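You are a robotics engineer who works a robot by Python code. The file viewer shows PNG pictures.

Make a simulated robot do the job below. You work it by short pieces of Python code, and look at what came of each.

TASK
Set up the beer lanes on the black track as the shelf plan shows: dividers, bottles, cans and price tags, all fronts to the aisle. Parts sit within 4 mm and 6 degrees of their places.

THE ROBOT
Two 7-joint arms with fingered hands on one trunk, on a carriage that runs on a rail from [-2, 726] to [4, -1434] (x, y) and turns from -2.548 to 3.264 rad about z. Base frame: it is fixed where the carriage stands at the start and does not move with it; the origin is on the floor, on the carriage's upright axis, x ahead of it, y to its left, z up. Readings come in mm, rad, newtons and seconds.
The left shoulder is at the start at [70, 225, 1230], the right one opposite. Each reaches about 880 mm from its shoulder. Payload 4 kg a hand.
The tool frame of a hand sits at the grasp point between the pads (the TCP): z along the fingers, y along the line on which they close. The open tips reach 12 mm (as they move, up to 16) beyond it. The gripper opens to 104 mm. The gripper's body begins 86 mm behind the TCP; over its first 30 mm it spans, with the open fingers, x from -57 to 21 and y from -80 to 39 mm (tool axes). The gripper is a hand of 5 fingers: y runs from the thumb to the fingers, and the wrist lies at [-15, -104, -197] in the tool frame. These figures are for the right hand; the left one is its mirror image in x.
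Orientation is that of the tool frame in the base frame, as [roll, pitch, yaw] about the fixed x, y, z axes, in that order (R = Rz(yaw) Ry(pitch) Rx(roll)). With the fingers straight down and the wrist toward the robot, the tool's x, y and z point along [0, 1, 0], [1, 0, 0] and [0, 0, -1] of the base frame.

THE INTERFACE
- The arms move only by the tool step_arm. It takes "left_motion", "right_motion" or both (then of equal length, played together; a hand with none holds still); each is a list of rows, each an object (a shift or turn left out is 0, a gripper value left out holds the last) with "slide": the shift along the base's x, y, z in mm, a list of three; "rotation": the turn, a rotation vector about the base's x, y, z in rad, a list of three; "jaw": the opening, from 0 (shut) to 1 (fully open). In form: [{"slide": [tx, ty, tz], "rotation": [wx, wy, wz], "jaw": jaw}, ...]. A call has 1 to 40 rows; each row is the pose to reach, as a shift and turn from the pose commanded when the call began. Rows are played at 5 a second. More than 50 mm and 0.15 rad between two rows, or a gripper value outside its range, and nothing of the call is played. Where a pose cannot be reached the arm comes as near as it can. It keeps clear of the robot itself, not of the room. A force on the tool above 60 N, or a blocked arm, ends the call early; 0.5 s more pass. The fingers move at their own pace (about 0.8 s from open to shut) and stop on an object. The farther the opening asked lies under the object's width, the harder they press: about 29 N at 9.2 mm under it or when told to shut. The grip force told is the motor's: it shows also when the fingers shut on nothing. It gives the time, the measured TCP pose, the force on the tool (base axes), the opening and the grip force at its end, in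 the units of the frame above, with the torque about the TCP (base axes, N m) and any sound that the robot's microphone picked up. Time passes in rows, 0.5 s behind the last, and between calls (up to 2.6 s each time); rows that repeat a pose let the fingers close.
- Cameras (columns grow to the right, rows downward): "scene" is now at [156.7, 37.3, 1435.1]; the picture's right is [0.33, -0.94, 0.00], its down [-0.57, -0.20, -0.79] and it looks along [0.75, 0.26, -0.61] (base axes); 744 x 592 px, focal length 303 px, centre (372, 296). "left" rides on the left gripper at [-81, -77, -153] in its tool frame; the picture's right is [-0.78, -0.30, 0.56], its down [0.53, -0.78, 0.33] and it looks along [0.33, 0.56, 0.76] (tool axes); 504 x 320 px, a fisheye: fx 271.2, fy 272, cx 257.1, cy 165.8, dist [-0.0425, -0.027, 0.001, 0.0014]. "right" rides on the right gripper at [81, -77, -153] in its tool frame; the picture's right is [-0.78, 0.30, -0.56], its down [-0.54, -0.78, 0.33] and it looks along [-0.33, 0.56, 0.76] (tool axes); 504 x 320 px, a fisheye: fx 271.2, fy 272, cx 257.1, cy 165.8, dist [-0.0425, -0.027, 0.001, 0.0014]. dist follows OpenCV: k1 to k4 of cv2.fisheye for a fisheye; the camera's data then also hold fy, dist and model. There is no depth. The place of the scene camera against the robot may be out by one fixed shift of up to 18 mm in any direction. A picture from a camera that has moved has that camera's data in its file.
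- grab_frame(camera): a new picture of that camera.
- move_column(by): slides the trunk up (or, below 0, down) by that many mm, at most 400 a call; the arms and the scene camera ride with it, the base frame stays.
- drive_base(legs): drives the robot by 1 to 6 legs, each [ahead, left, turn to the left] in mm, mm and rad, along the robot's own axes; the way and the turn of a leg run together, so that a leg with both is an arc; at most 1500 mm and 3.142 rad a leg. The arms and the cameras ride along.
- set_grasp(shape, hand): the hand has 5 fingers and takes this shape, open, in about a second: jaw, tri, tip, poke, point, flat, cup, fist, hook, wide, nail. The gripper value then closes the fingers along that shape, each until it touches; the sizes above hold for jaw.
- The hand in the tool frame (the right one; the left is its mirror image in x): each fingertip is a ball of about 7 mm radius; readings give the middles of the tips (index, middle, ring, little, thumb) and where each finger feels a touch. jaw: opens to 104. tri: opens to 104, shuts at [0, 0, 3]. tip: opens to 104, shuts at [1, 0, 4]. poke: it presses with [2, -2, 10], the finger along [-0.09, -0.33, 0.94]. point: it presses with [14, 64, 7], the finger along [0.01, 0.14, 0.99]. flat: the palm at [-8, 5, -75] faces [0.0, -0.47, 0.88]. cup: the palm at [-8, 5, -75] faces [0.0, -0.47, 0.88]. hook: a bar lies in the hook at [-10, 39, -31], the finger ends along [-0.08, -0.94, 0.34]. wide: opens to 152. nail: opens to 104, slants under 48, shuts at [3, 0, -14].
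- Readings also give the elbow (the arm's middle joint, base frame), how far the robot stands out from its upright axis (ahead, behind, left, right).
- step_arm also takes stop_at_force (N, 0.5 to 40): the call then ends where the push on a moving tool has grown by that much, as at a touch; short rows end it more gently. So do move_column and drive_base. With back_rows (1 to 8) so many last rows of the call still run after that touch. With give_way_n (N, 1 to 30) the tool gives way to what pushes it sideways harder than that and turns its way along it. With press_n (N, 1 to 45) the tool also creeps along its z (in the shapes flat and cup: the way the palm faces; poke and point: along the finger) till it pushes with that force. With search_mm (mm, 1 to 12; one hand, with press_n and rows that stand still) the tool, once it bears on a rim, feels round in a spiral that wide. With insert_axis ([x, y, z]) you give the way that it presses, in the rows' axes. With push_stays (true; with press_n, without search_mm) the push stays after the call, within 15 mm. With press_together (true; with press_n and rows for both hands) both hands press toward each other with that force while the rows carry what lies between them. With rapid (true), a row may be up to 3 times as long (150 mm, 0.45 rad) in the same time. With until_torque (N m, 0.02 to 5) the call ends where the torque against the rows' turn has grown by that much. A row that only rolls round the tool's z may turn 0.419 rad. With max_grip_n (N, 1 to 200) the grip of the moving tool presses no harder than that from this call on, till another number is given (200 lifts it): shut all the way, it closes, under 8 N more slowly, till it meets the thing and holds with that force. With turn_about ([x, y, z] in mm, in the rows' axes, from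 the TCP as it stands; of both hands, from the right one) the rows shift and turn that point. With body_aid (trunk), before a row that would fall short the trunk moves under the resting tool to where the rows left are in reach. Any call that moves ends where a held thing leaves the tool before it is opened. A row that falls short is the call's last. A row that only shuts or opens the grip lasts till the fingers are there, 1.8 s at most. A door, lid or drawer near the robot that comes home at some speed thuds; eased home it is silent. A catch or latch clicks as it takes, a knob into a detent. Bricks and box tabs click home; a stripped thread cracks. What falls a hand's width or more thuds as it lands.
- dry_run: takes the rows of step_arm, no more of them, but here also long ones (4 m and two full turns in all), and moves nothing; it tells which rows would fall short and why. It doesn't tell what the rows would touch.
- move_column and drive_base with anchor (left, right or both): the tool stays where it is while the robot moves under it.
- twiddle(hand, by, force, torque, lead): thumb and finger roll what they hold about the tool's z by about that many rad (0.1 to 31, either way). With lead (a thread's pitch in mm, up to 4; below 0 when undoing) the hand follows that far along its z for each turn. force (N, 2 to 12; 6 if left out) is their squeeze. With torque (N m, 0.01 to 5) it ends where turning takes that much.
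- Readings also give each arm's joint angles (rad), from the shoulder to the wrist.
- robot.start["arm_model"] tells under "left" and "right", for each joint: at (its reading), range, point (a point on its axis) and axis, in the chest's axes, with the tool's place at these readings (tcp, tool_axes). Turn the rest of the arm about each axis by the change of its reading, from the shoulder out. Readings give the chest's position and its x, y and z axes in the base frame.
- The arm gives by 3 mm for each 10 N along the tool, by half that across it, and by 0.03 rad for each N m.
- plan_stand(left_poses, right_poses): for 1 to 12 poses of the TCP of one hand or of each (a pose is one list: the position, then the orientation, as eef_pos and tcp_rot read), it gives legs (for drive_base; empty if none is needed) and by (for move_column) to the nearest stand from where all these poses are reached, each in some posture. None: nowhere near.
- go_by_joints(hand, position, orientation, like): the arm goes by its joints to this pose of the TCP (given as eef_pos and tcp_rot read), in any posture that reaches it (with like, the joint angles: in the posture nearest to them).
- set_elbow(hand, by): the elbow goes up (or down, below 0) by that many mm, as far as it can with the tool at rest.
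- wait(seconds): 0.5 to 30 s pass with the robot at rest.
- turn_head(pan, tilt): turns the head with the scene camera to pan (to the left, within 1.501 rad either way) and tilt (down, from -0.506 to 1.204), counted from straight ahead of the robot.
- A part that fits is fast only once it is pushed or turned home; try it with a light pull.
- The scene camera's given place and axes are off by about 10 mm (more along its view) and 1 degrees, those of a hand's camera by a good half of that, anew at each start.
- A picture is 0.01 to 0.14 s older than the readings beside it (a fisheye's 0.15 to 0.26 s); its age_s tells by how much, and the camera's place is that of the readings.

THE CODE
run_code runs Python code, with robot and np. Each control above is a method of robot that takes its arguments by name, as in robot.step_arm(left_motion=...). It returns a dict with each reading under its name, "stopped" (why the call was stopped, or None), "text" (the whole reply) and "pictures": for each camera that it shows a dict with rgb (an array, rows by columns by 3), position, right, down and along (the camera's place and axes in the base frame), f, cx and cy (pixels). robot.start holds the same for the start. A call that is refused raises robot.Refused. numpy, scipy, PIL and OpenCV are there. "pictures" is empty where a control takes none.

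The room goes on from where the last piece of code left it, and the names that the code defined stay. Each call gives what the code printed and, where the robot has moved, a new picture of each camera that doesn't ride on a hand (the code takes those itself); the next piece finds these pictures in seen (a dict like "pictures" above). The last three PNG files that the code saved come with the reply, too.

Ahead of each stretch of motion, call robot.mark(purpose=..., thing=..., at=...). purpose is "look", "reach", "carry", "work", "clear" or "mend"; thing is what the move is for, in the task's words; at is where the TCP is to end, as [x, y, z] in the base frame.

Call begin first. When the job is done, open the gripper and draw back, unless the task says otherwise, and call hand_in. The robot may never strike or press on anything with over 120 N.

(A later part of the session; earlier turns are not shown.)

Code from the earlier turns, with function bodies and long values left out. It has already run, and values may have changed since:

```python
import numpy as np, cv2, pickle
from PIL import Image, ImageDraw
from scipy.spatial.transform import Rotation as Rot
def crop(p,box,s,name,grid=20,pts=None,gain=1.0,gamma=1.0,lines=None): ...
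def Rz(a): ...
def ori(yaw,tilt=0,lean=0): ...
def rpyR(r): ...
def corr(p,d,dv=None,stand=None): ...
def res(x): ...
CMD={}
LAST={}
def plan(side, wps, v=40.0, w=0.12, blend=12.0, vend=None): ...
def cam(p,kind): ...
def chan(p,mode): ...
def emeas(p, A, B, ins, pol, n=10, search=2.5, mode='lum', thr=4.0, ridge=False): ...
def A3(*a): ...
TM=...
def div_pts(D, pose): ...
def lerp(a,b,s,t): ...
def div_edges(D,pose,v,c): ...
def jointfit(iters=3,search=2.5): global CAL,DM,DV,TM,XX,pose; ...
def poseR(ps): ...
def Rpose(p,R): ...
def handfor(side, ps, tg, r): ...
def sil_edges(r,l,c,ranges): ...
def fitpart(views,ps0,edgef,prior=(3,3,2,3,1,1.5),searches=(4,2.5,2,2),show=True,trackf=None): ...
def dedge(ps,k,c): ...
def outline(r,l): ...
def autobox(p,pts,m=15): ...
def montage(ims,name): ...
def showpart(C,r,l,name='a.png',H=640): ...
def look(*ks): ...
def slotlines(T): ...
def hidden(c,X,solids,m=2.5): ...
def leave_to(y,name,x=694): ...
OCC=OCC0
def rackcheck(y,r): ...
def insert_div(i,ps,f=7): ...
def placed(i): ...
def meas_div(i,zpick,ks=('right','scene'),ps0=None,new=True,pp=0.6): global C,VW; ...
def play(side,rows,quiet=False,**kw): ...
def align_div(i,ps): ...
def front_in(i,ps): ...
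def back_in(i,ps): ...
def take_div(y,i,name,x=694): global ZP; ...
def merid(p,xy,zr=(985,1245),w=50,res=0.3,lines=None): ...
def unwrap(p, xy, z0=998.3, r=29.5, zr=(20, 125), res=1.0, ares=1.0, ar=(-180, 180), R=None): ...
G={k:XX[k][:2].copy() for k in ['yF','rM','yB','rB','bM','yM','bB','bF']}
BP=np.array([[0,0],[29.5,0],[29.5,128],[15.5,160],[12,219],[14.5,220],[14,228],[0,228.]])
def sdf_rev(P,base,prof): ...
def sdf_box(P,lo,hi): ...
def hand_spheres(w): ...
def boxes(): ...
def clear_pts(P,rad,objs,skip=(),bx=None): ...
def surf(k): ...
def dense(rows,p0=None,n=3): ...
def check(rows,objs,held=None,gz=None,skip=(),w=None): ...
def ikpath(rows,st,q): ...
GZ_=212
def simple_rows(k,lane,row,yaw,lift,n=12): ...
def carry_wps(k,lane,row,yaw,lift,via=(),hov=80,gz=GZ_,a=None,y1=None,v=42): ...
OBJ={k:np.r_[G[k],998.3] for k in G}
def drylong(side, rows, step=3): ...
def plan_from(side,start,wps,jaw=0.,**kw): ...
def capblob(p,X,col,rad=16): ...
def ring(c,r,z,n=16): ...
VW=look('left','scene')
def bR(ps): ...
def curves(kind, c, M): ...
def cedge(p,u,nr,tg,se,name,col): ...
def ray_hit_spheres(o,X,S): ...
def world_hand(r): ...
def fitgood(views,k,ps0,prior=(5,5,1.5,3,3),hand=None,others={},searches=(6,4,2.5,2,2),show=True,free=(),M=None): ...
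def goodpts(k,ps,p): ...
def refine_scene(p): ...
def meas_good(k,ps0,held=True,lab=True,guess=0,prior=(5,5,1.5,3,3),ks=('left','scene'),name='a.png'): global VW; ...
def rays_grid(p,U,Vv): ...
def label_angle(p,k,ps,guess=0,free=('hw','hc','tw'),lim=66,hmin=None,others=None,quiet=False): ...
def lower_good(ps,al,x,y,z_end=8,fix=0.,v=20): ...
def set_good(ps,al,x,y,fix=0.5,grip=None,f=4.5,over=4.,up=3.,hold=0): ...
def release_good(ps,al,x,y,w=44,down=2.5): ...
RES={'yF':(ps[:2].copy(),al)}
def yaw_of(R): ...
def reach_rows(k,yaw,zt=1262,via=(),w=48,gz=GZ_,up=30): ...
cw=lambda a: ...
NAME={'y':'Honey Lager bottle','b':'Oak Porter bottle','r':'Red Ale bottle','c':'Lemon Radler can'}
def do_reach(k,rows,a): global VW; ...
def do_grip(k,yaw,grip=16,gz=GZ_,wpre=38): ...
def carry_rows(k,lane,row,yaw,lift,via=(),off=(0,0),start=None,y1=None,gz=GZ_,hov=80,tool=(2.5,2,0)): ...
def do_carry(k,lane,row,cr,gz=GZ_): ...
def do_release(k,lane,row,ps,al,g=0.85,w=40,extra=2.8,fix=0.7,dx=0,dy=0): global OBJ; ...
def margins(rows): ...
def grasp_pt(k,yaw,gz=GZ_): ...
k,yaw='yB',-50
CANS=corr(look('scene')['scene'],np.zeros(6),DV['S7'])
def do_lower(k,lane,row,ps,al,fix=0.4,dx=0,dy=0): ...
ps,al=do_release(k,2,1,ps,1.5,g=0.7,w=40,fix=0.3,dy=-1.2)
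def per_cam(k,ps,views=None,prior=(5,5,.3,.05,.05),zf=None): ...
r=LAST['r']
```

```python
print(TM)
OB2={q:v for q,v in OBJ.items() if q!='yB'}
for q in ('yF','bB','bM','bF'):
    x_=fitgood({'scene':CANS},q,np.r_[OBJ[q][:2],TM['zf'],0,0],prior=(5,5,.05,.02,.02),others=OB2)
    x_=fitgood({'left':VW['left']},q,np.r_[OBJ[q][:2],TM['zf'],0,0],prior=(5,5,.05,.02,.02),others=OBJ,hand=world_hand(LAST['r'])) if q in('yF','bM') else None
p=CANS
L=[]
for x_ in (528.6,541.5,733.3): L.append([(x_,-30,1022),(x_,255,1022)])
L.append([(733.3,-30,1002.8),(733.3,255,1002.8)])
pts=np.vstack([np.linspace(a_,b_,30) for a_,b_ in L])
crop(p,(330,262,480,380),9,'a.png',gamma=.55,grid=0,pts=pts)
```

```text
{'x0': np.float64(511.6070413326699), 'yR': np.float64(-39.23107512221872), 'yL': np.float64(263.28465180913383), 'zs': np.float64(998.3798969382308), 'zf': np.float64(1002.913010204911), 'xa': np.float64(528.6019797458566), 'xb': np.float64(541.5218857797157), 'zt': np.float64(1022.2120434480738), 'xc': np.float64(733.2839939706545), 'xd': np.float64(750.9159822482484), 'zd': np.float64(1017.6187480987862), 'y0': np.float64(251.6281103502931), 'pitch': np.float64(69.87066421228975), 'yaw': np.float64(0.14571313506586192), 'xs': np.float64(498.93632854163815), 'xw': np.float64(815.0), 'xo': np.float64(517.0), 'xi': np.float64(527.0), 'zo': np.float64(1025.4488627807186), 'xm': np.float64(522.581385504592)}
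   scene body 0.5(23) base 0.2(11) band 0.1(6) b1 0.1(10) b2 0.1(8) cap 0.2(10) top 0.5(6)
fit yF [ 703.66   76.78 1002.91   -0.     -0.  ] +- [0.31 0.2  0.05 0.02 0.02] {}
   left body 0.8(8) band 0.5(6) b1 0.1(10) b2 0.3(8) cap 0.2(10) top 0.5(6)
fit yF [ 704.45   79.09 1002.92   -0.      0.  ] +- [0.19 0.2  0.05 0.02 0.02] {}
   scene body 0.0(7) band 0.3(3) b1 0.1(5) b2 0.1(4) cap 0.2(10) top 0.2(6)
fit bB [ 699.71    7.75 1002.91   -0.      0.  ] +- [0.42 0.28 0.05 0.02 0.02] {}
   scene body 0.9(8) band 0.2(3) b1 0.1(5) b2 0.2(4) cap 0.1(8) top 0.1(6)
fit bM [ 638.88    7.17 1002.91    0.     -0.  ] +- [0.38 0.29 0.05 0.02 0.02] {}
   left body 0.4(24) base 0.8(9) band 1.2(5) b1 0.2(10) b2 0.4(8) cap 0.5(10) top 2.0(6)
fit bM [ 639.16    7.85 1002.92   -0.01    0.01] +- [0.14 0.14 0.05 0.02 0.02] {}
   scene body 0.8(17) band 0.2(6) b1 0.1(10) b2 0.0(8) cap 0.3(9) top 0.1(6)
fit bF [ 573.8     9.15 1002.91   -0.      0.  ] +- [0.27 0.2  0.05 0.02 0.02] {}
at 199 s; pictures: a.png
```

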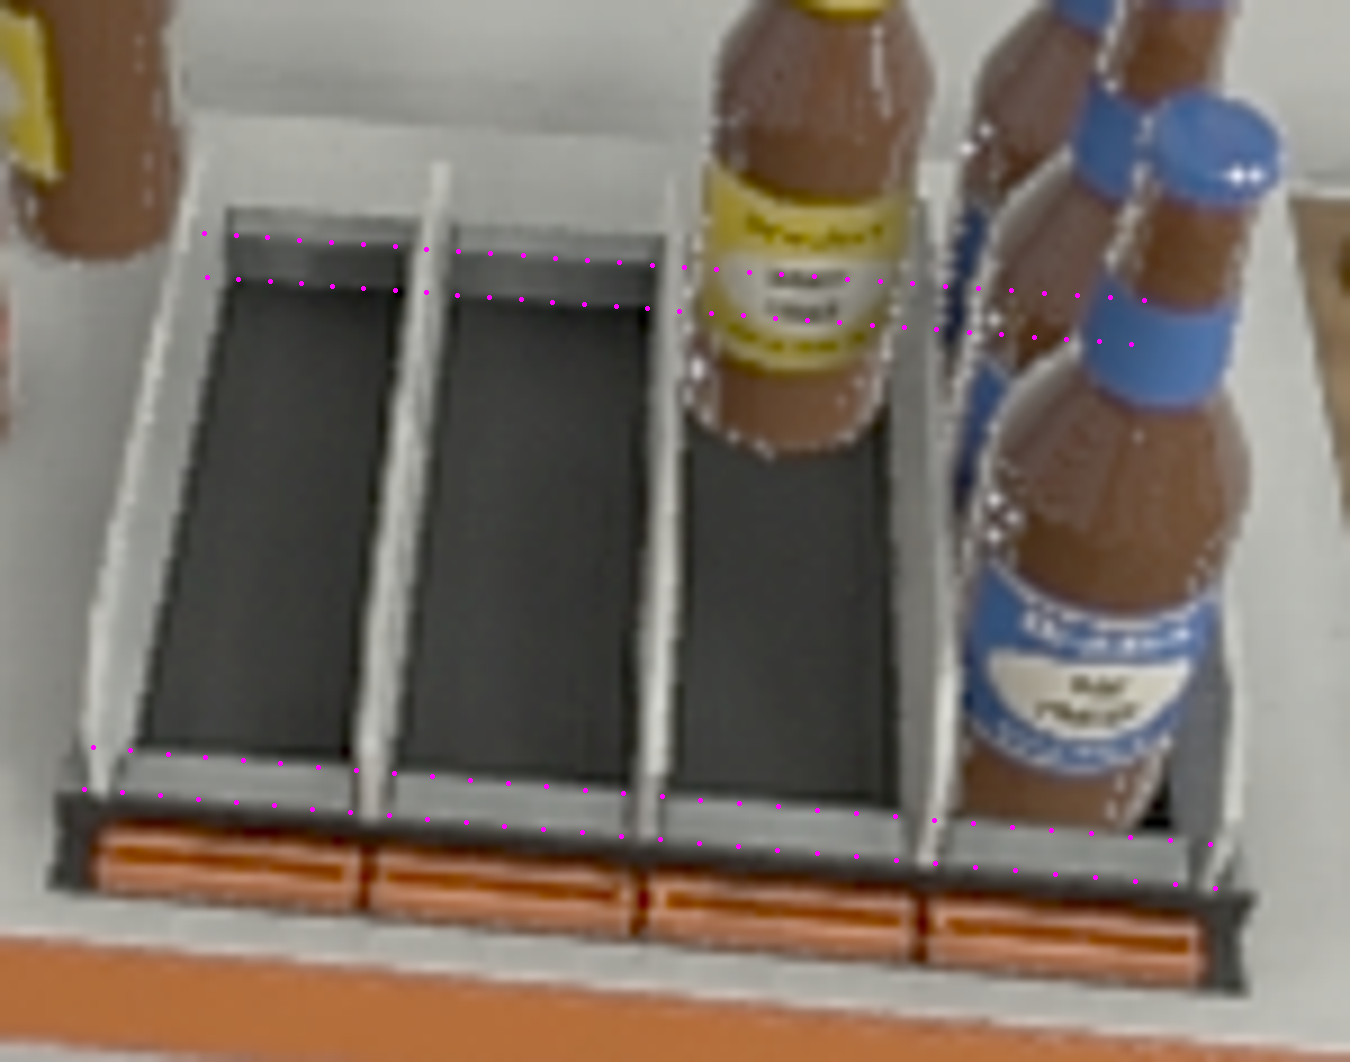

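```python
def meas_held(k,ps0,zb,lab=True,zs=0.5,tp=2.):
    # pose of the held thing: per camera and jointly, its height taken from the hand's
    global VW
    VW=look('left','scene'); VW['scene']=corr(VW['scene'],np.zeros(6),DV['S7']); hd=world_hand(LAST['r']); H=228 if k[0]!='c' else 145
    x0=np.r_[ps0[:2],zb,0,0]; out={}
    for n,vs in (('scene',['scene']),('left',['left']),('both',['left','scene'])):
        q=fitgood({v:VW[v] for v in vs},k,x0,prior=(5,5,zs,tp,tp),hand=hd,others=OBJ,show=False); out[n]=q
        print('%6s'%n,'base',q[:3],'tilt',q[3:5],'top',q[:3]+bR(q)@A3(0,0,H))
    ims=[crop(p,autobox(p,goodpts(k,out[v],p),14),3 if v=='left' else 5,'a.png',grid=0,gamma=.7,pts=goodpts(k,out[v],p)) for v,p in VW.items()]
    if lab:
        out['al'],_,I=label_angle(VW['scene'],k,out['scene'],0,span=12,others=OBJ); ims.append(I)
    montage(ims,'a.png'); return out
p_,R_=CMD['left']
robot.mark(purpose='mend',thing=NAME[k[0]],at=(p_+[-1.5,0,3]).tolist())
r=play('left',[(p_,R_,0.)],max_grip_n=16)
z0=r['left_eef_pos'][2]
r=play('left',[(p_+[0,0,4],R_,0.),(p_+[-1.5,0.3,6.3],R_,0.),(p_+[-1.5,0.3,6.3],R_,0.),(p_+[-1.5,0.3,6.3],R_,0.)])
o=meas_held(k,A3(637.4,77),1002.9+r['left_eef_pos'][2]-z0)
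```

```text
t 200.8 n 1 stop  pos [ 636.8   75.4 1214.5] err [ 0.67 -0.25  3.46] rerr [-0.26  0.07  0.25] F [0.48, 0.28, 0.26] T [-0.01, -0.02, -0.01] w 21.7 gf 11.2
     left_touch [[-7.9, 12.4, 3.7], [5.7, 12.4, 4.6], None, None, [0.8, -12.8, 2.7]]
t 202.1 n 4 stop  pos [ 634.9   74.4 1215.2] err [ 0.27 -1.55 -2.14] rerr [-0.1   0.25  0.43] F [0.02, -0.02, -3.87] T [0.0, 0.0, 0.03] w 18.8 gf 15.8
     left_touch [[-6.3, 11.0, 4.3], [6.2, 10.8, 4.5], None, None, [1.1, -13.1, 1.8]]
 scene base [ 637.5    73.68 1003.61] tilt [-0.8  -0.53] top [ 635.41   76.87 1231.57]
  left base [ 634.52   76.18 1003.94] tilt [-0.48  0.5 ] top [ 636.5    78.11 1231.93]
  both base [ 635.55   73.67 1004.12] tilt [-1.09  0.1 ] top [ 635.96   78.01 1232.08]
label yB -4.9 +- 1.0 {'hw': 52.6, 'hc': 68.4, 'tw': 20.3} rms 17.3 px 232 cam az -6
at 202 s; pictures: scene, a.png
```

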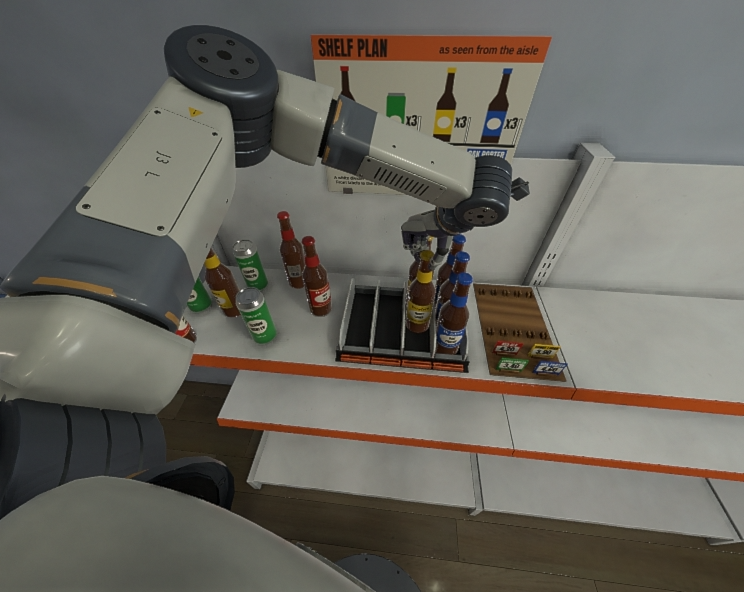

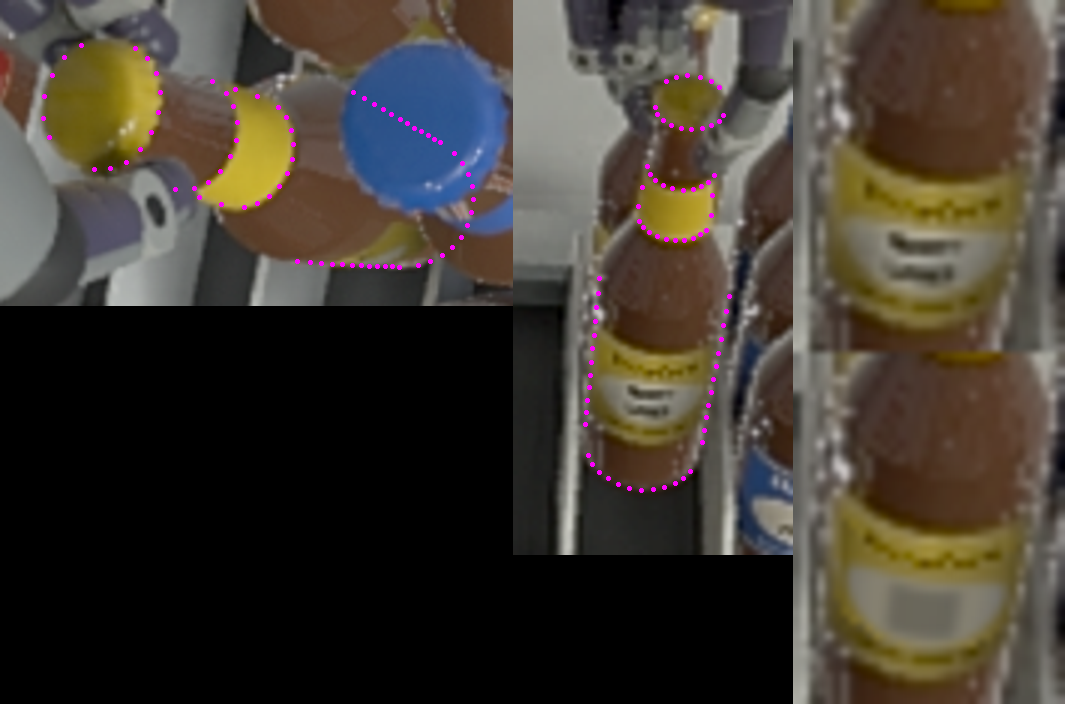

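```python
p_,R_=CMD['left']; R2=Rz(4.5)@R_; q=p_+[0.3,2.0,0]
r=play('left',[(p_+[0,0.5,2.5],R_,0.),(q+[0,0,3],R2,0.),(q+[0,0,-0.5],R2,0.),(q+[0,0,-4],R2,0.),(q+[0,0,-4],R2,0.)])
o=meas_held(k,A3(637.4,77),1003.0,zs=0.2,tp=1.)
```

```text
t 203.6 n 5 stop  pos [ 635.1   77.6 1214.2] err [ 0.17 -0.35  0.86] rerr [-0.    0.19  0.39] F [-1.2, -1.2, 1.2] T [-0.02, -0.01, -0.01] w 19.7 gf 10.3
     left_touch [[-7.1, 11.4, 4.5], [6.1, 10.6, 4.2], None, None, [1.0, -13.2, 3.0]]
 scene base [ 637.53   75.54 1003.01] tilt [-0.59 -0.34] top [ 636.19   77.89 1231.  ]
  left base [ 634.4    76.12 1003.06] tilt [-0.57  0.72] top [ 637.27   78.41 1231.03]
  both base [ 635.31   75.71 1003.07] tilt [-0.66  0.39] top [ 636.88   78.33 1231.05]
label yB -0.0 +- 1.2 {'hw': 50.7, 'hc': 68.5, 'tw': 20.5} rms 18.8 px 233 cam az -6
at 204 s; pictures: scene, a.png
```

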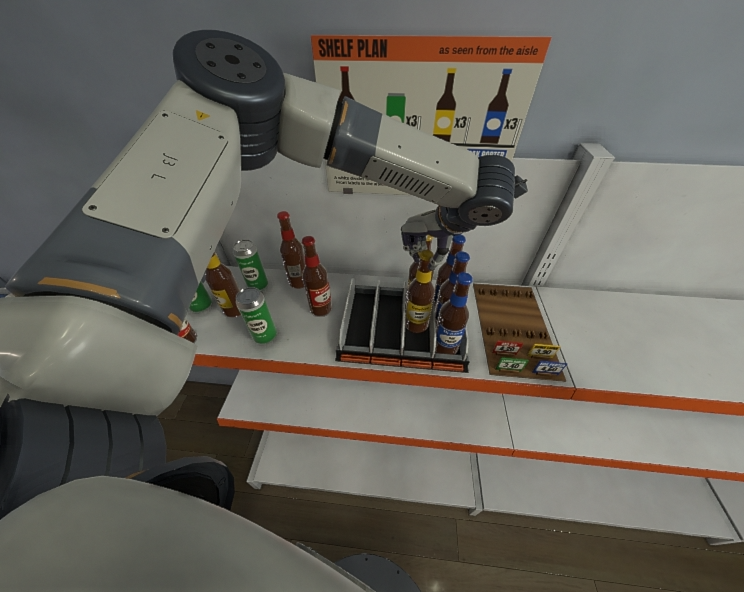

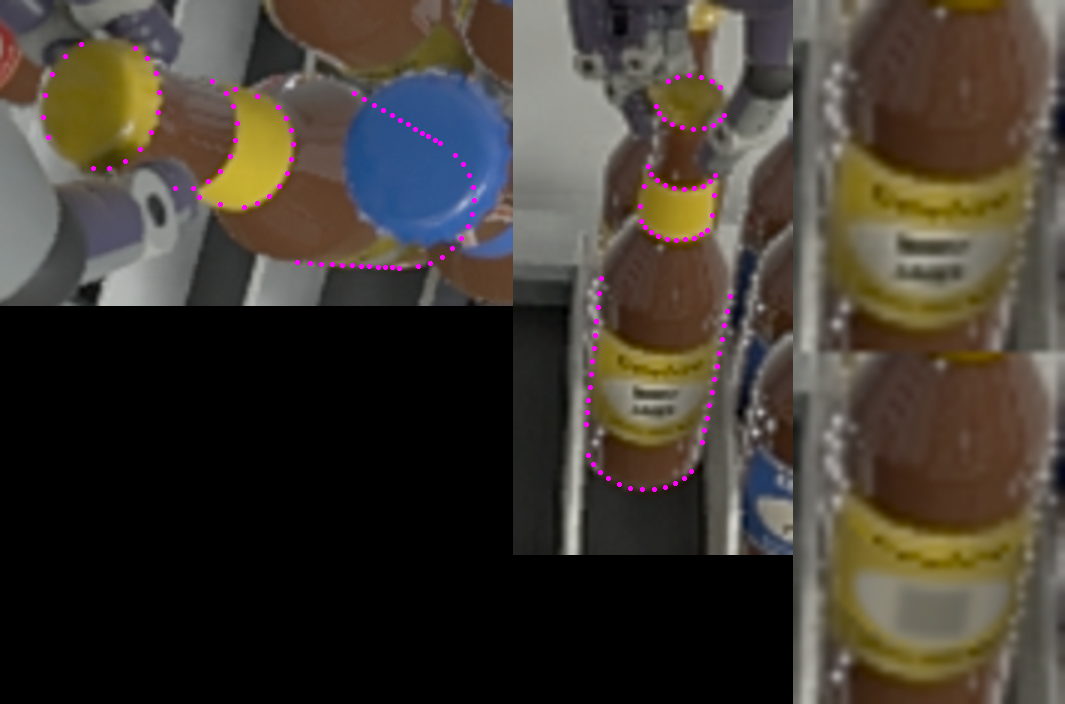

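```python
def let_go(k,w=40):
    p_,R_=CMD['left']
    robot.mark(purpose='clear',thing=NAME[k[0]],at=(p_+[0,0,35]).tolist())
    r=play('left',[(p_,R_,w/104)],quiet=True)
    global VW
    VW=look('left','scene'); VW['scene']=corr(VW['scene'],np.zeros(6),DV['S7'])
def settle(k,guess):
    o=per_cam(k,A3(*guess)); s,l=o['scene'],o['left']
    xy=A3((s[0]+l[0])/2,0.7*s[1]+0.3*l[1]); OBJ[k]=np.r_[xy,TM['zf']]; RES[k]=(xy,o['al']); print('RESULT',k,xy,round(o['al'],1)); return o
let_go(k); o=settle(k,(637,76.5))
OBJ['yF']=A3(703.8,77.3,1002.9); OBJ['bB']=A3(699.6,7.4,1002.9); OBJ['bM']=A3(639.1,7.2,1002.9)
G['yF']=OBJ['yF'][:2].copy()
for yw in (20,35,50):
    a=grasp_pt('yF',yw,GZ_+4.6); print(yw,check([(a+[0,0,30],ori(yw),44/104),(a,ori(yw),40/104)],OBJ,skip=('yF',)))
```

```text
left body 0.9(13) base 1.3(1) band 0.9(3) b1 0.2(10) b2 0.2(8) cap 0.4(10) top 0.6(6)
fit yB [ 635.33   78.27 1003.15   -0.01    0.04] +- [0.21 0.3  0.28 0.05 0.05] {}
   scene body 0.5(24) base 0.4(11) band 0.7(5) b1 0.1(10) b2 0.1(7) cap 0.2(9) top 0.3(5)
fit yB [ 636.21   76.56 1002.81   -0.02   -0.02] +- [0.43 0.22 0.29 0.05 0.05] {}
label yB 0.6 +- 1.1 {'hw': 50.7, 'hc': 69.3, 'tw': 20.5} rms 17.7 px 240 cam az -7
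RESULT yB [635.77  77.07] 0.6
20 ((np.float64(10.5), 'yB', 1.0), (1000000000.0,))
35 ((np.float64(18.1), 'yB', 1.0), (1000000000.0,))
50 ((np.float64(21.4), 'bB', 1.0), (1000000000.0,))
at 205 s; pictures: scene, a.png
```

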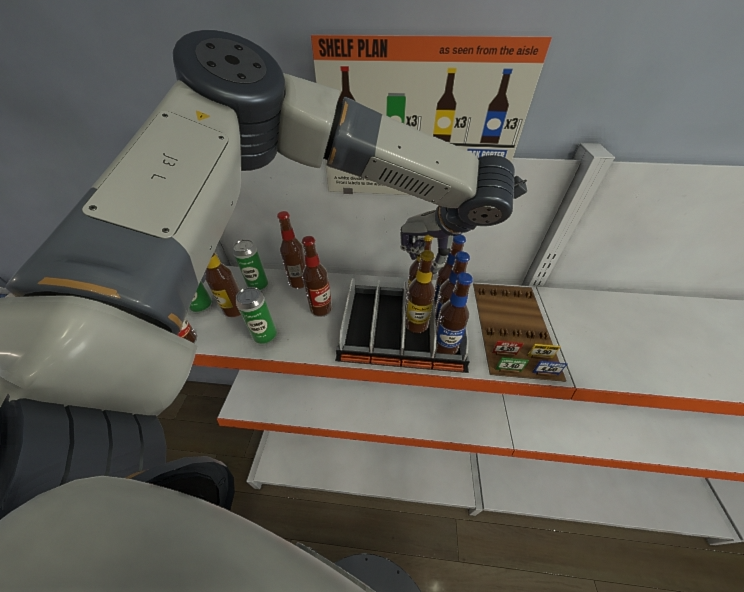

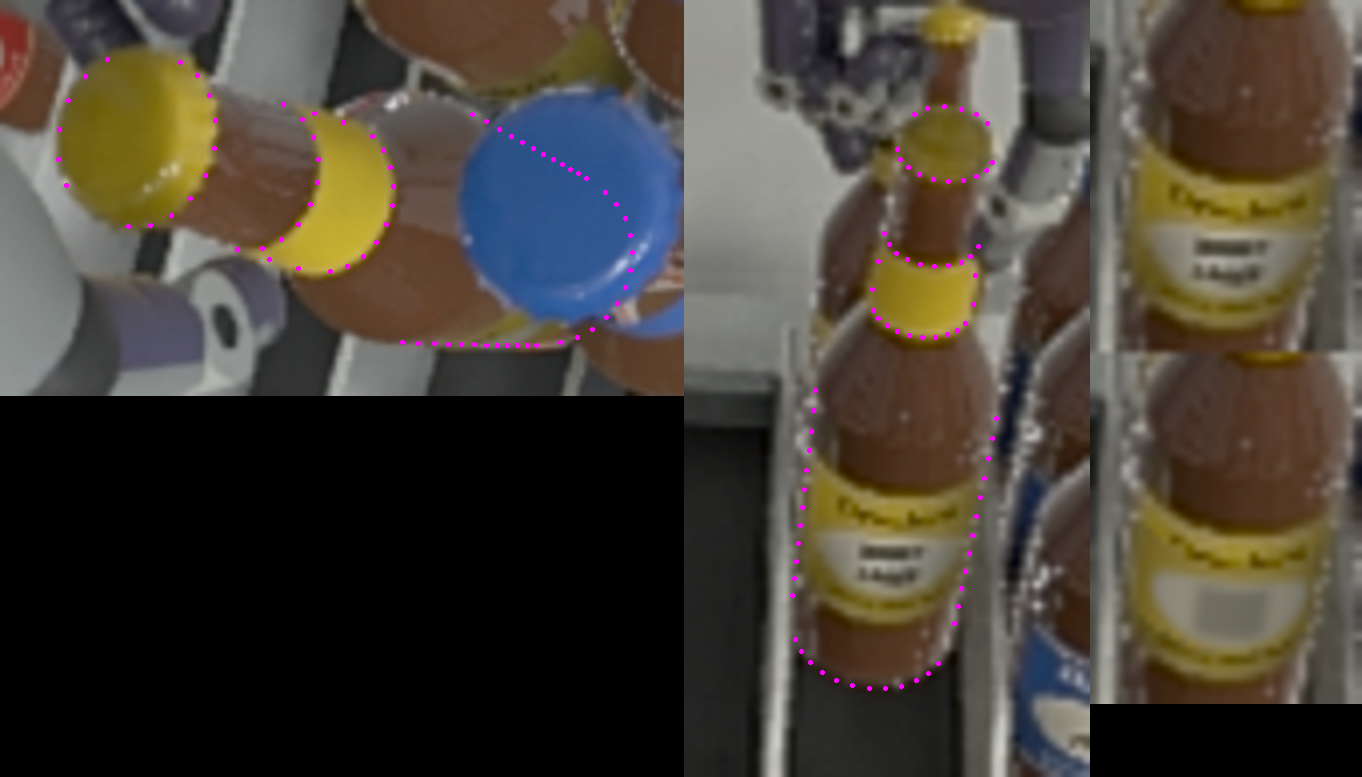

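```python
LX=[699.6,636.8,574.1]
pl=VW['left']; q=fitgood({'left':pl},'yF',np.r_[OBJ['yF'],0,0],prior=(5,5,.1,.02,.02),others=OBJ,hand=world_hand(LAST['r']))
c_,_,I=label_angle(pl,'yF',q,0,free=(),span=12,others=OBJ,lim=80,over=dict(hc=69))
im,cs=unwrap(pl,q[:2],q[2],r=29.3,zr=(20,120),res=0.5,ares=0.5,ar=(-20,140))
I2=Image.fromarray(np.clip(255*(im/255.)**.6,0,255).astype(np.uint8)).resize((960,600),Image.BICUBIC); d=ImageDraw.Draw(I2)
for a_ in range(-20,141,10): d.line([(a_+20)*6,0,(a_+20)*6,12],fill=(0,255,255)); d.text(((a_+20)*6+2,12),str(a_),fill=(0,255,255))
montage([crop(pl,(200,100,440,300),4,'a.png',grid=0,gamma=.7),I2],'a.png')
```

```text
left body 0.6(13) band 0.7(6) b1 0.1(10) b2 0.2(8) cap 0.2(10) top 0.5(6)
fit yF [ 703.1    78.62 1002.92    0.      0.  ] +- [0.18 0.2  0.1  0.02 0.02] {}
label yF -2.6 +- 1.5 {} rms 6.2 px 85 cam az 57
at 205 s; pictures: a.png
```

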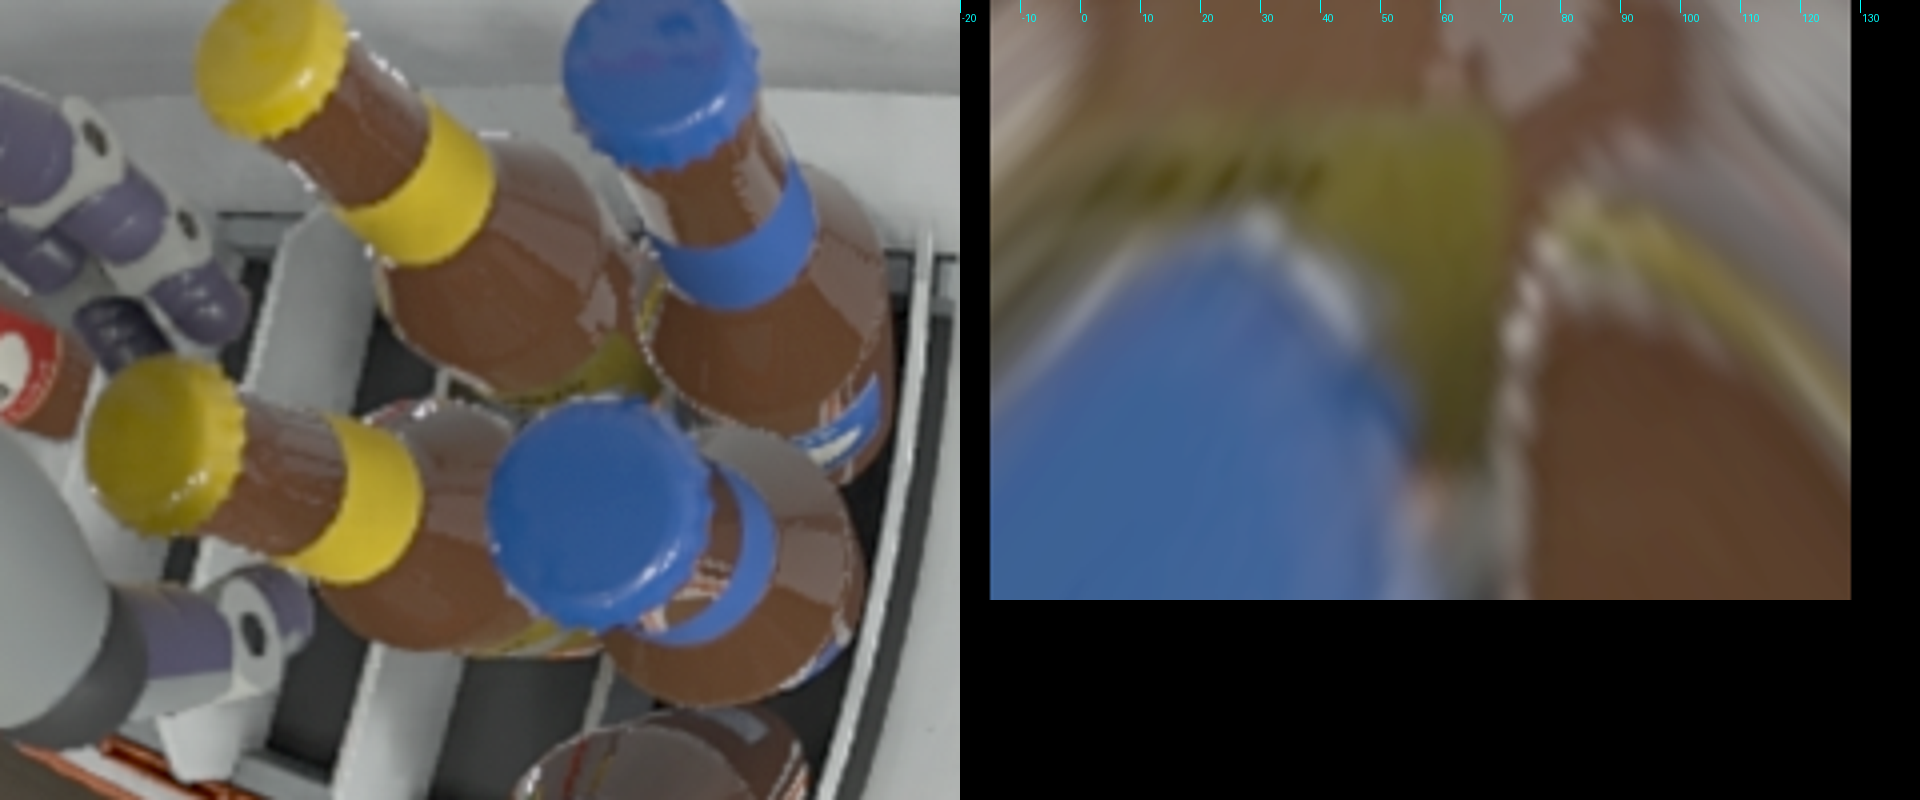

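```python
G['yF']=A3(703.6,77.3)
for yw in (-10,0,10,20,35,50):
    a=grasp_pt('yF',yw,GZ_+4.6); o_=a+ori(yw)@A3(-81,-77,-153); s=''
    for h in (95,70,50):
        for an in range(0,101,5):
            X=OBJ['yF']+A3(-29.5*np.cos(np.radians(an)),-29.5*np.sin(np.radians(an)),h); dw=(o_-X)/np.linalg.norm(o_-X); line=X+np.linspace(3,320,100)[:,None]*dw
            vis=all(sdf_rev(line,b,BP).min()>(1 if q_!='yF' else -0.1) for q_,b in OBJ.items() if q_[0]!='c') and not hidden({'position':o_},X,OCC,0.5)
            s+='#' if vis else '.'
        s+='  '
    print('%4d'%yw,s,check([(a+[0,0,30],ori(yw),44/104),(a,ori(yw),40/104)],OBJ,skip=('yF',))[0])
```

```text
-10 #####################  ..###################  ..###################   (np.float64(7.4), 'yB', 1.0)
   0 #####################  #####################  ####################.   (np.float64(6.1), 'yB', 1.0)
  10 #####################  #################....  ################.....   (np.float64(7.1), 'yB', 1.0)
  20 #####################  ##############.......  #############........   (np.float64(10.3), 'yB', 1.0)
  35 .#########...........  .########............  .########............   (np.float64(17.9), 'yB', 1.0)
  50 .....................  .....................  .....................   (np.float64(21.4), 'bB', 1.0)
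at 205 s; pictures: none, as the robot has not moved
```

```python
def lab_unwrap(pl,q,ar=(-20,120),zr=(30,115)):
    im,cs=unwrap(pl,q[:2],q[2],r=29.3,zr=zr,res=0.5,ares=0.5,ar=ar,R=bR(q))
    I2=Image.fromarray(np.clip(255*(im/255.)**.6,0,255).astype(np.uint8)); I2=I2.resize((I2.width*3,I2.height*2),Image.BICUBIC); d=ImageDraw.Draw(I2)
    for a_ in range(ar[0],ar[1]+1,10): d.line([(a_-ar[0])*6,0,(a_-ar[0])*6,12],fill=(0,255,255)); d.text(((a_-ar[0])*6+2,12),str(a_),fill=(0,255,255))
    return im,I2
k,yaw='yF',10
p_,R_=CMD['left']; a=np.r_[G[k],1002.9+GZ_]-ori(yaw)@A3(-0.3,1.5,0)
rows=plan('left',[(p_+[0,0,30],None,None,16),(A3(p_[0]+20,p_[1],1256),ori(30),44/104,20),(A3(a[0]-15,a[1],1256),ori(yaw),None,24),(a+[0,0,26],None,None,14),(a,None,40/104,12)],w=0.14,blend=6)
print(len(rows),check(rows,OBJ),check(rows,OBJ,skip=('yB',)))
robot.mark(purpose='mend',thing=NAME['y'],at=a.tolist())
r=play('left',rows+[rows[-1]])
VW=look('left'); pl=VW['left']
q0=fitgood({'left':pl},k,np.r_[OBJ[k],0,0],prior=(5,5,.1,.02,.02),others=OBJ,hand=world_hand(r))
print('in tool',rpyR(r['left_tcp_rot']).T@(q0[:3]+[0,0,GZ_]-r['left_eef_pos']))
c0,_,I=label_angle(pl,k,q0,0,free=(),span=12,others=OBJ,lim=80,over=dict(hc=69))
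U0,I2=lab_unwrap(pl,q0)
montage([crop(pl,(200,120,420,300),4,'a.png',grid=0,gamma=.7,pts=goodpts(k,q0,pl)),I2],'a.png')
```

```text
10 ((np.float64(3.6), 'yB', 0.0), (1000000000.0,)) ((np.float64(4.8), 'yF', 8.0), (1000000000.0,))
t 207.6 n 11 stop  pos [ 702.2   78.2 1216.1] err [0.13 0.87 1.2 ] rerr [-0.02  0.44  0.38] F [0.1, -0.4, 0.4] T [-0.01, 0.04, 0.01] w 39.7 gf 0.0
   left body 0.5(19) base 0.3(4) band 0.7(4) b1 0.2(10) b2 0.1(8) cap 0.4(10) top 0.3(6)
fit yF [ 702.48   76.24 1002.9     0.      0.  ] +- [0.16 0.18 0.1  0.02 0.02] {}
in tool [-1.98 -0.07  1.2 ]
label yF 1.3 +- 1.4 {} rms 7.1 px 274 cam az 57
at 208 s; pictures: scene, a.png
```

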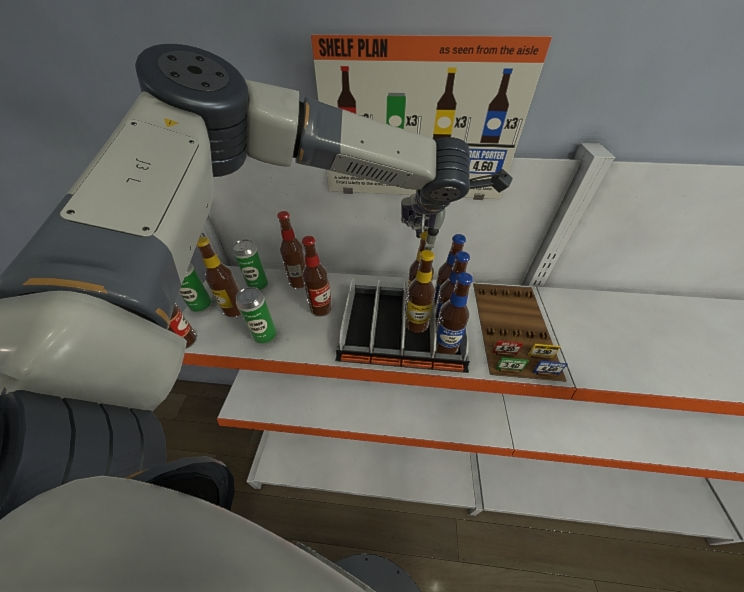

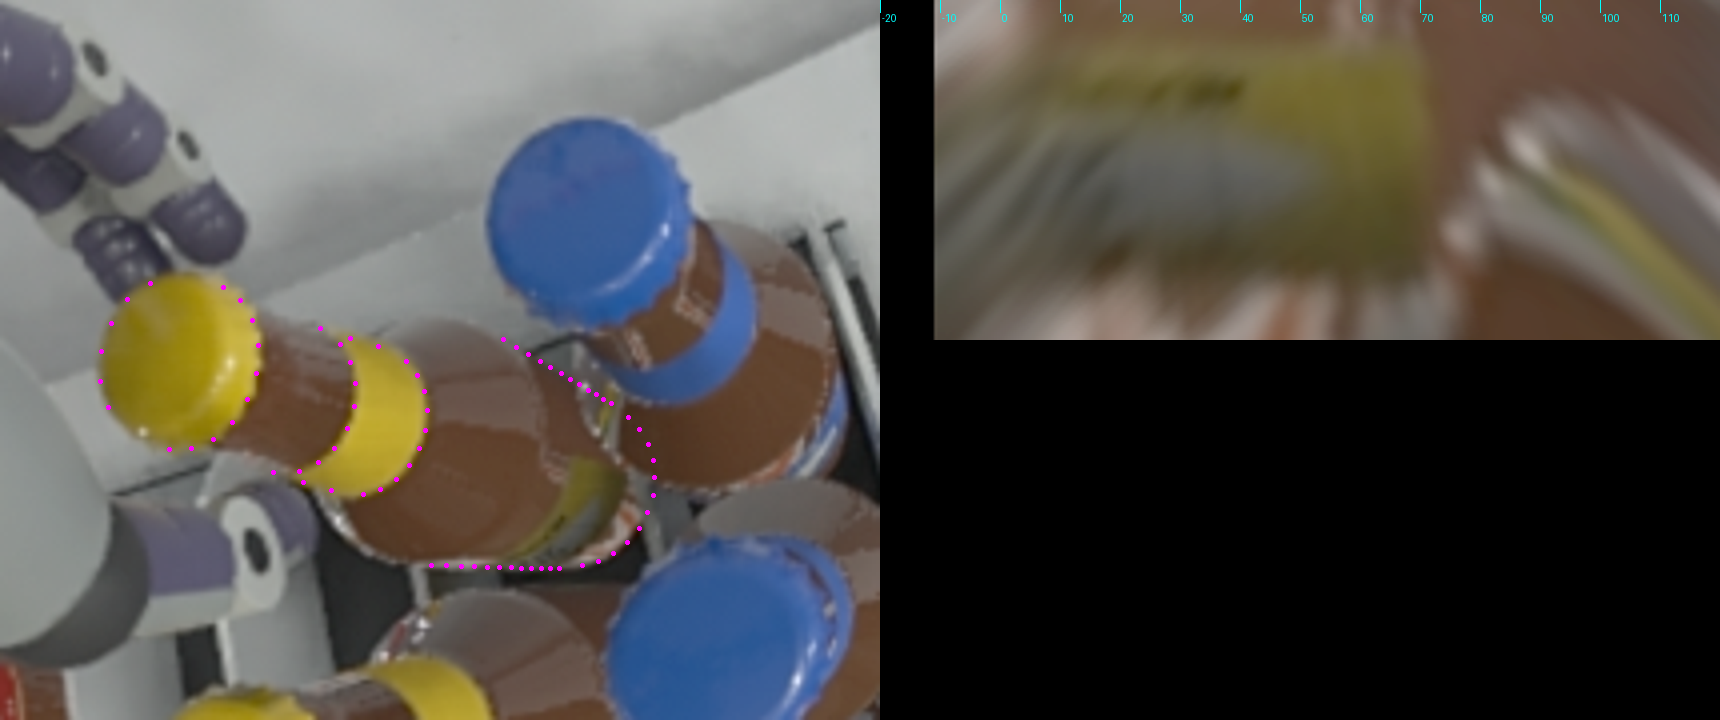

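```python
p_,R_=CMD['left']; p1=p_+[-1.3,-2.0,0]
r=play('left',[(p1,R_,36/104),(p1,R_,0.)],max_grip_n=16)
assert r['left_touch'][4] is not None
q=p1+[-3.2,0.3,0]
r=play('left',[(p1+[0,0,5],R_,0.),(q+[0,0,6.5],R_,0.),(q+[0,0,3],R_,0.),(q+[0,0,-0.5],R_,0.),(q+[0,0,-0.5],R_,0.),(q+[0,0,-0.5],R_,0.)])
o=meas_held(k,A3(700,77),1003.0,zs=0.2,tp=1.,lab=False)
pl=VW['left']; c1_,_,I=label_angle(pl,k,o['left'],0,free=(),span=12,others=OBJ,lim=80,over=dict(hc=69))
U1,I2=lab_unwrap(pl,o['left']); I2.save('b.png')
```

```text
t 209.4 n 2 stop  pos [ 699.8   76.  1215.8] err [-0.97  0.67  0.9 ] rerr [-0.1   0.25  0.61] F [-0.5, -0.5, 0.4] T [0.0, -0.07, 0.01] w 19.0 gf 13.1
     left_touch [[-7.7, 11.1, 5.1], [5.6, 12.2, 3.8], None, None, [0.0, -12.2, 3.4]]
t 210.8 n 6 stop  pos [ 697.3   77.  1216.1] err [-0.27  1.37  1.7 ] rerr [-0.1   0.25  0.5 ] F [-0.86, 0.76, 0.93] T [-0.02, -0.04, 0.01] w 18.4 gf 15.9
     left_touch [[-6.4, 11.0, 4.1], [6.3, 12.3, 3.9], None, None, [1.0, -11.9, 3.2]]
 scene base [ 697.69   77.22 1002.99] tilt [-0.19  0.13] top [ 698.23   77.96 1230.99]
  left base [ 696.3    81.62 1003.05] tilt [0.68 0.78] top [ 699.39   78.93 1231.01]
  both base [ 695.74   78.45 1003.15] tilt [-0.14  0.92] top [ 699.41   79.01 1231.12]
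label yF -3.2 +- 1.7 {} rms 5.2 px 349 cam az 56
at 211 s; pictures: scene, a.png, b.png
```

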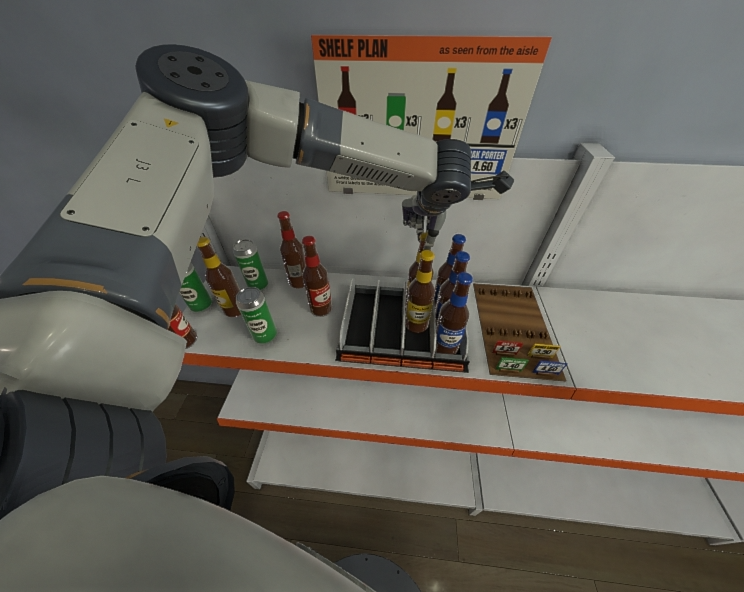

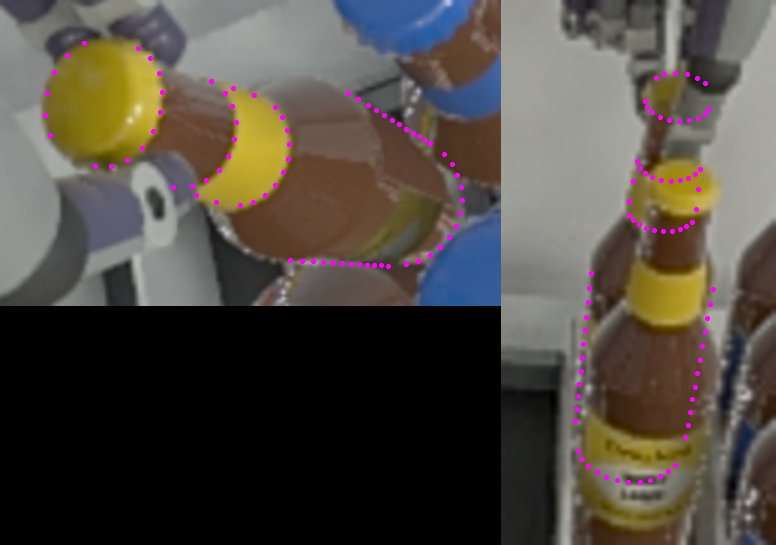

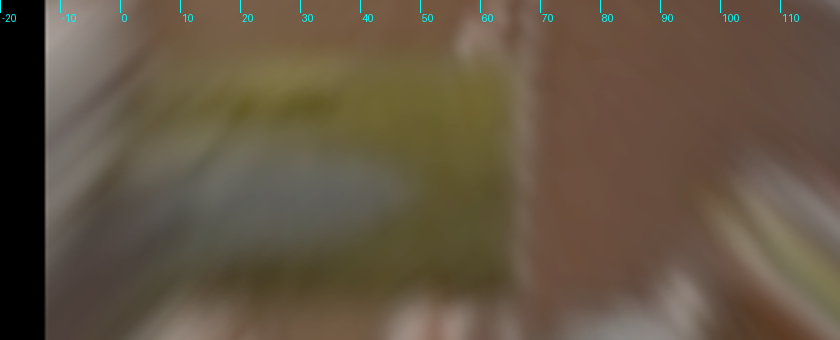

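```python
p_,R_=CMD['left']; R2=Rz(3.5)@R_; q=p_+[2.3,-1.0,0]
r=play('left',[(p_+[0,0,5.5],R_,0.),(q+[0,0,7],R2,0.),(q+[0,0,3.5],R2,0.),(q,R2,0.),(q,R2,0.),(q,R2,0.)])
o=meas_held(k,A3(700,77),1003.0,zs=0.2,tp=1.,lab=False)
pl1=VW['left']; c1_,_,I=label_angle(pl1,k,o['left'],0,free=(),span=12,others=OBJ,lim=80,over=dict(hc=69))
U1,I2=lab_unwrap(pl1,o['left']); I2.save('b.png')
```

```text
t 212.1 n 6 stop  pos [ 699.2   75.5 1215.5] err [-0.67  0.87  1.1 ] rerr [-0.03 -0.1   0.26] F [0.38, -0.26, 1.7] T [-0.02, -0.01, 0.0] w 18.2 gf 16.5
     left_touch [[-7.9, 11.6, 3.4], [5.3, 12.6, 5.1], None, None, [-0.3, -12.4, 2.1]]
 scene base [ 700.5    76.47 1003.  ] tilt [0.36 0.01] top [ 700.53   75.03 1230.99]
  left base [ 700.06   76.03 1003.08] tilt [0.19 0.26] top [ 701.1    75.25 1231.07]
  both base [ 700.12   76.31 1003.05] tilt [0.27 0.24] top [ 701.07   75.23 1231.04]
label yF 3.9 +- 1.2 {} rms 6.9 px 255 cam az 60
at 212 s; pictures: scene, a.png, b.png
```

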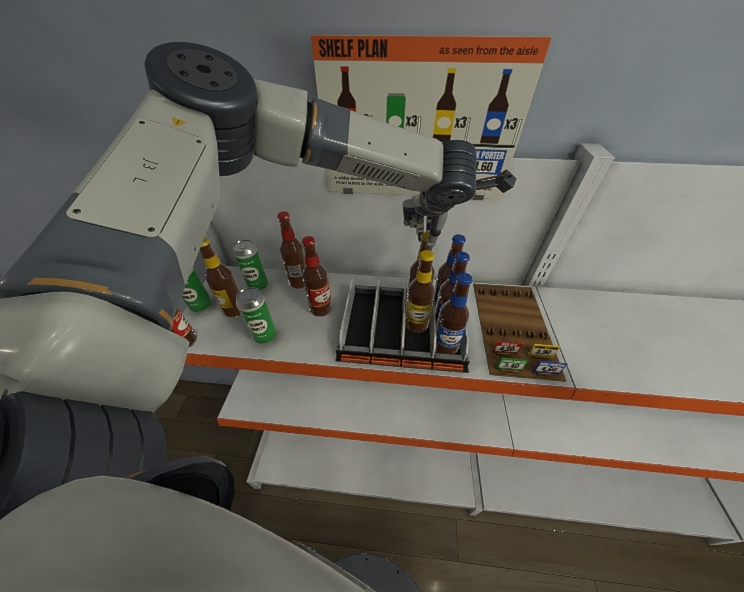

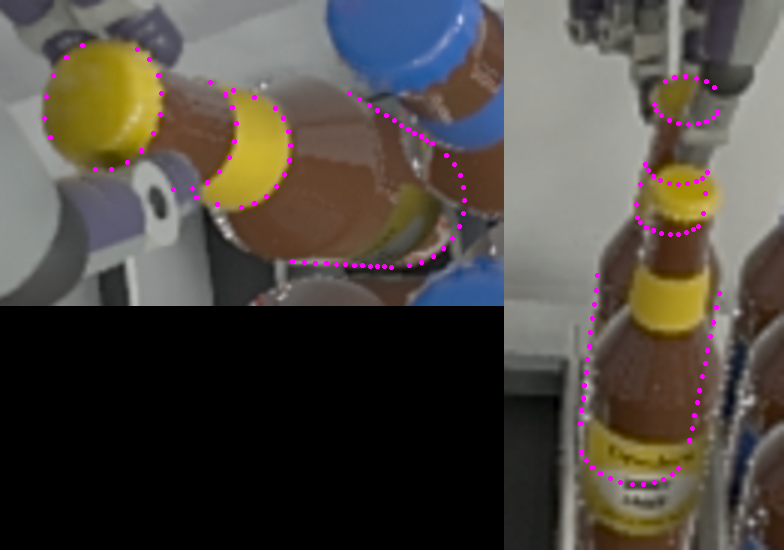

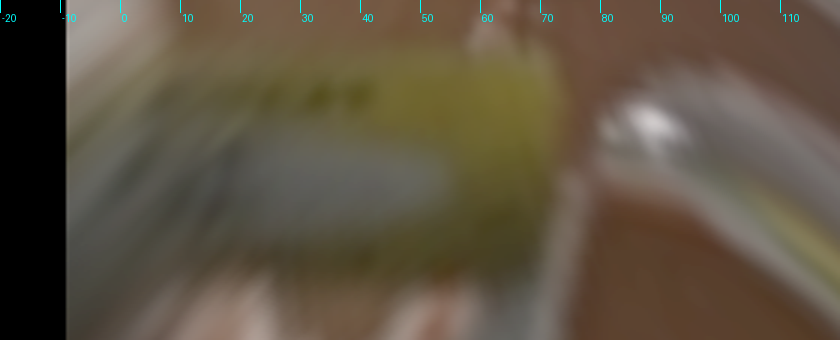

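```python
p_,R_=CMD['left']; R2=Rz(-2.2)@R_
r=play('left',[(p_+[0,0,0.5],R2,0.),(p_+[0,0,0.5],R2,0.)])
let_go(k,40)
pl=VW['left']; q1=fitgood({'left':pl},k,np.r_[700,76.5,1002.9,0,0],prior=(5,5,.1,.02,.02),others=OBJ,hand=world_hand(LAST['r']))
c1_,_,I=label_angle(pl,k,q1,0,free=(),span=12,others=OBJ,lim=80,over=dict(hc=69))
U1,I2=lab_unwrap(pl,q1); I2.save('b.png'); OBJ[k]=np.r_[q1[:2],1002.9]; RES[k]=(q1[:2],c1_)
o=per_cam('yB',OBJ['yB'],views={'scene':VW['scene']})
```

```text
t 213.0 n 2 stop  pos [ 698.8   75.6 1215.4] err [-1.07  0.97  0.5 ] rerr [0.07 0.22 0.29] F [0.4, -0.4, 1.4] T [0.01, 0.01, -0.02] w 19.0 gf 16.1
     left_touch [[-7.2, 11.7, 4.5], [5.2, 13.7, 4.6], None, None, [-0.5, -12.0, 3.4]]
   left body 0.8(18) base 0.2(4) band 1.0(5) b1 0.1(10) b2 0.1(8) cap 0.3(10) top 0.6(6)
fit yF [ 701.36   76.12 1002.92   -0.      0.  ] +- [0.16 0.18 0.1  0.02 0.02] {}
label yF 2.2 +- 1.3 {} rms 7.1 px 271 cam az 59
   scene body 0.5(24) base 0.4(11) band 0.5(6) b1 0.1(10) b2 0.1(8) cap 0.2(9) top 0.2(6)
fit yB [ 636.26   76.79 1002.83   -0.01   -0.02] +- [0.43 0.21 0.29 0.05 0.05] {}
label yB 1.5 +- 1.2 {'hw': 50.2, 'hc': 69.2, 'tw': 20.6} rms 18.0 px 238 cam az -7
at 215 s; pictures: scene, b.png, a.png
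```

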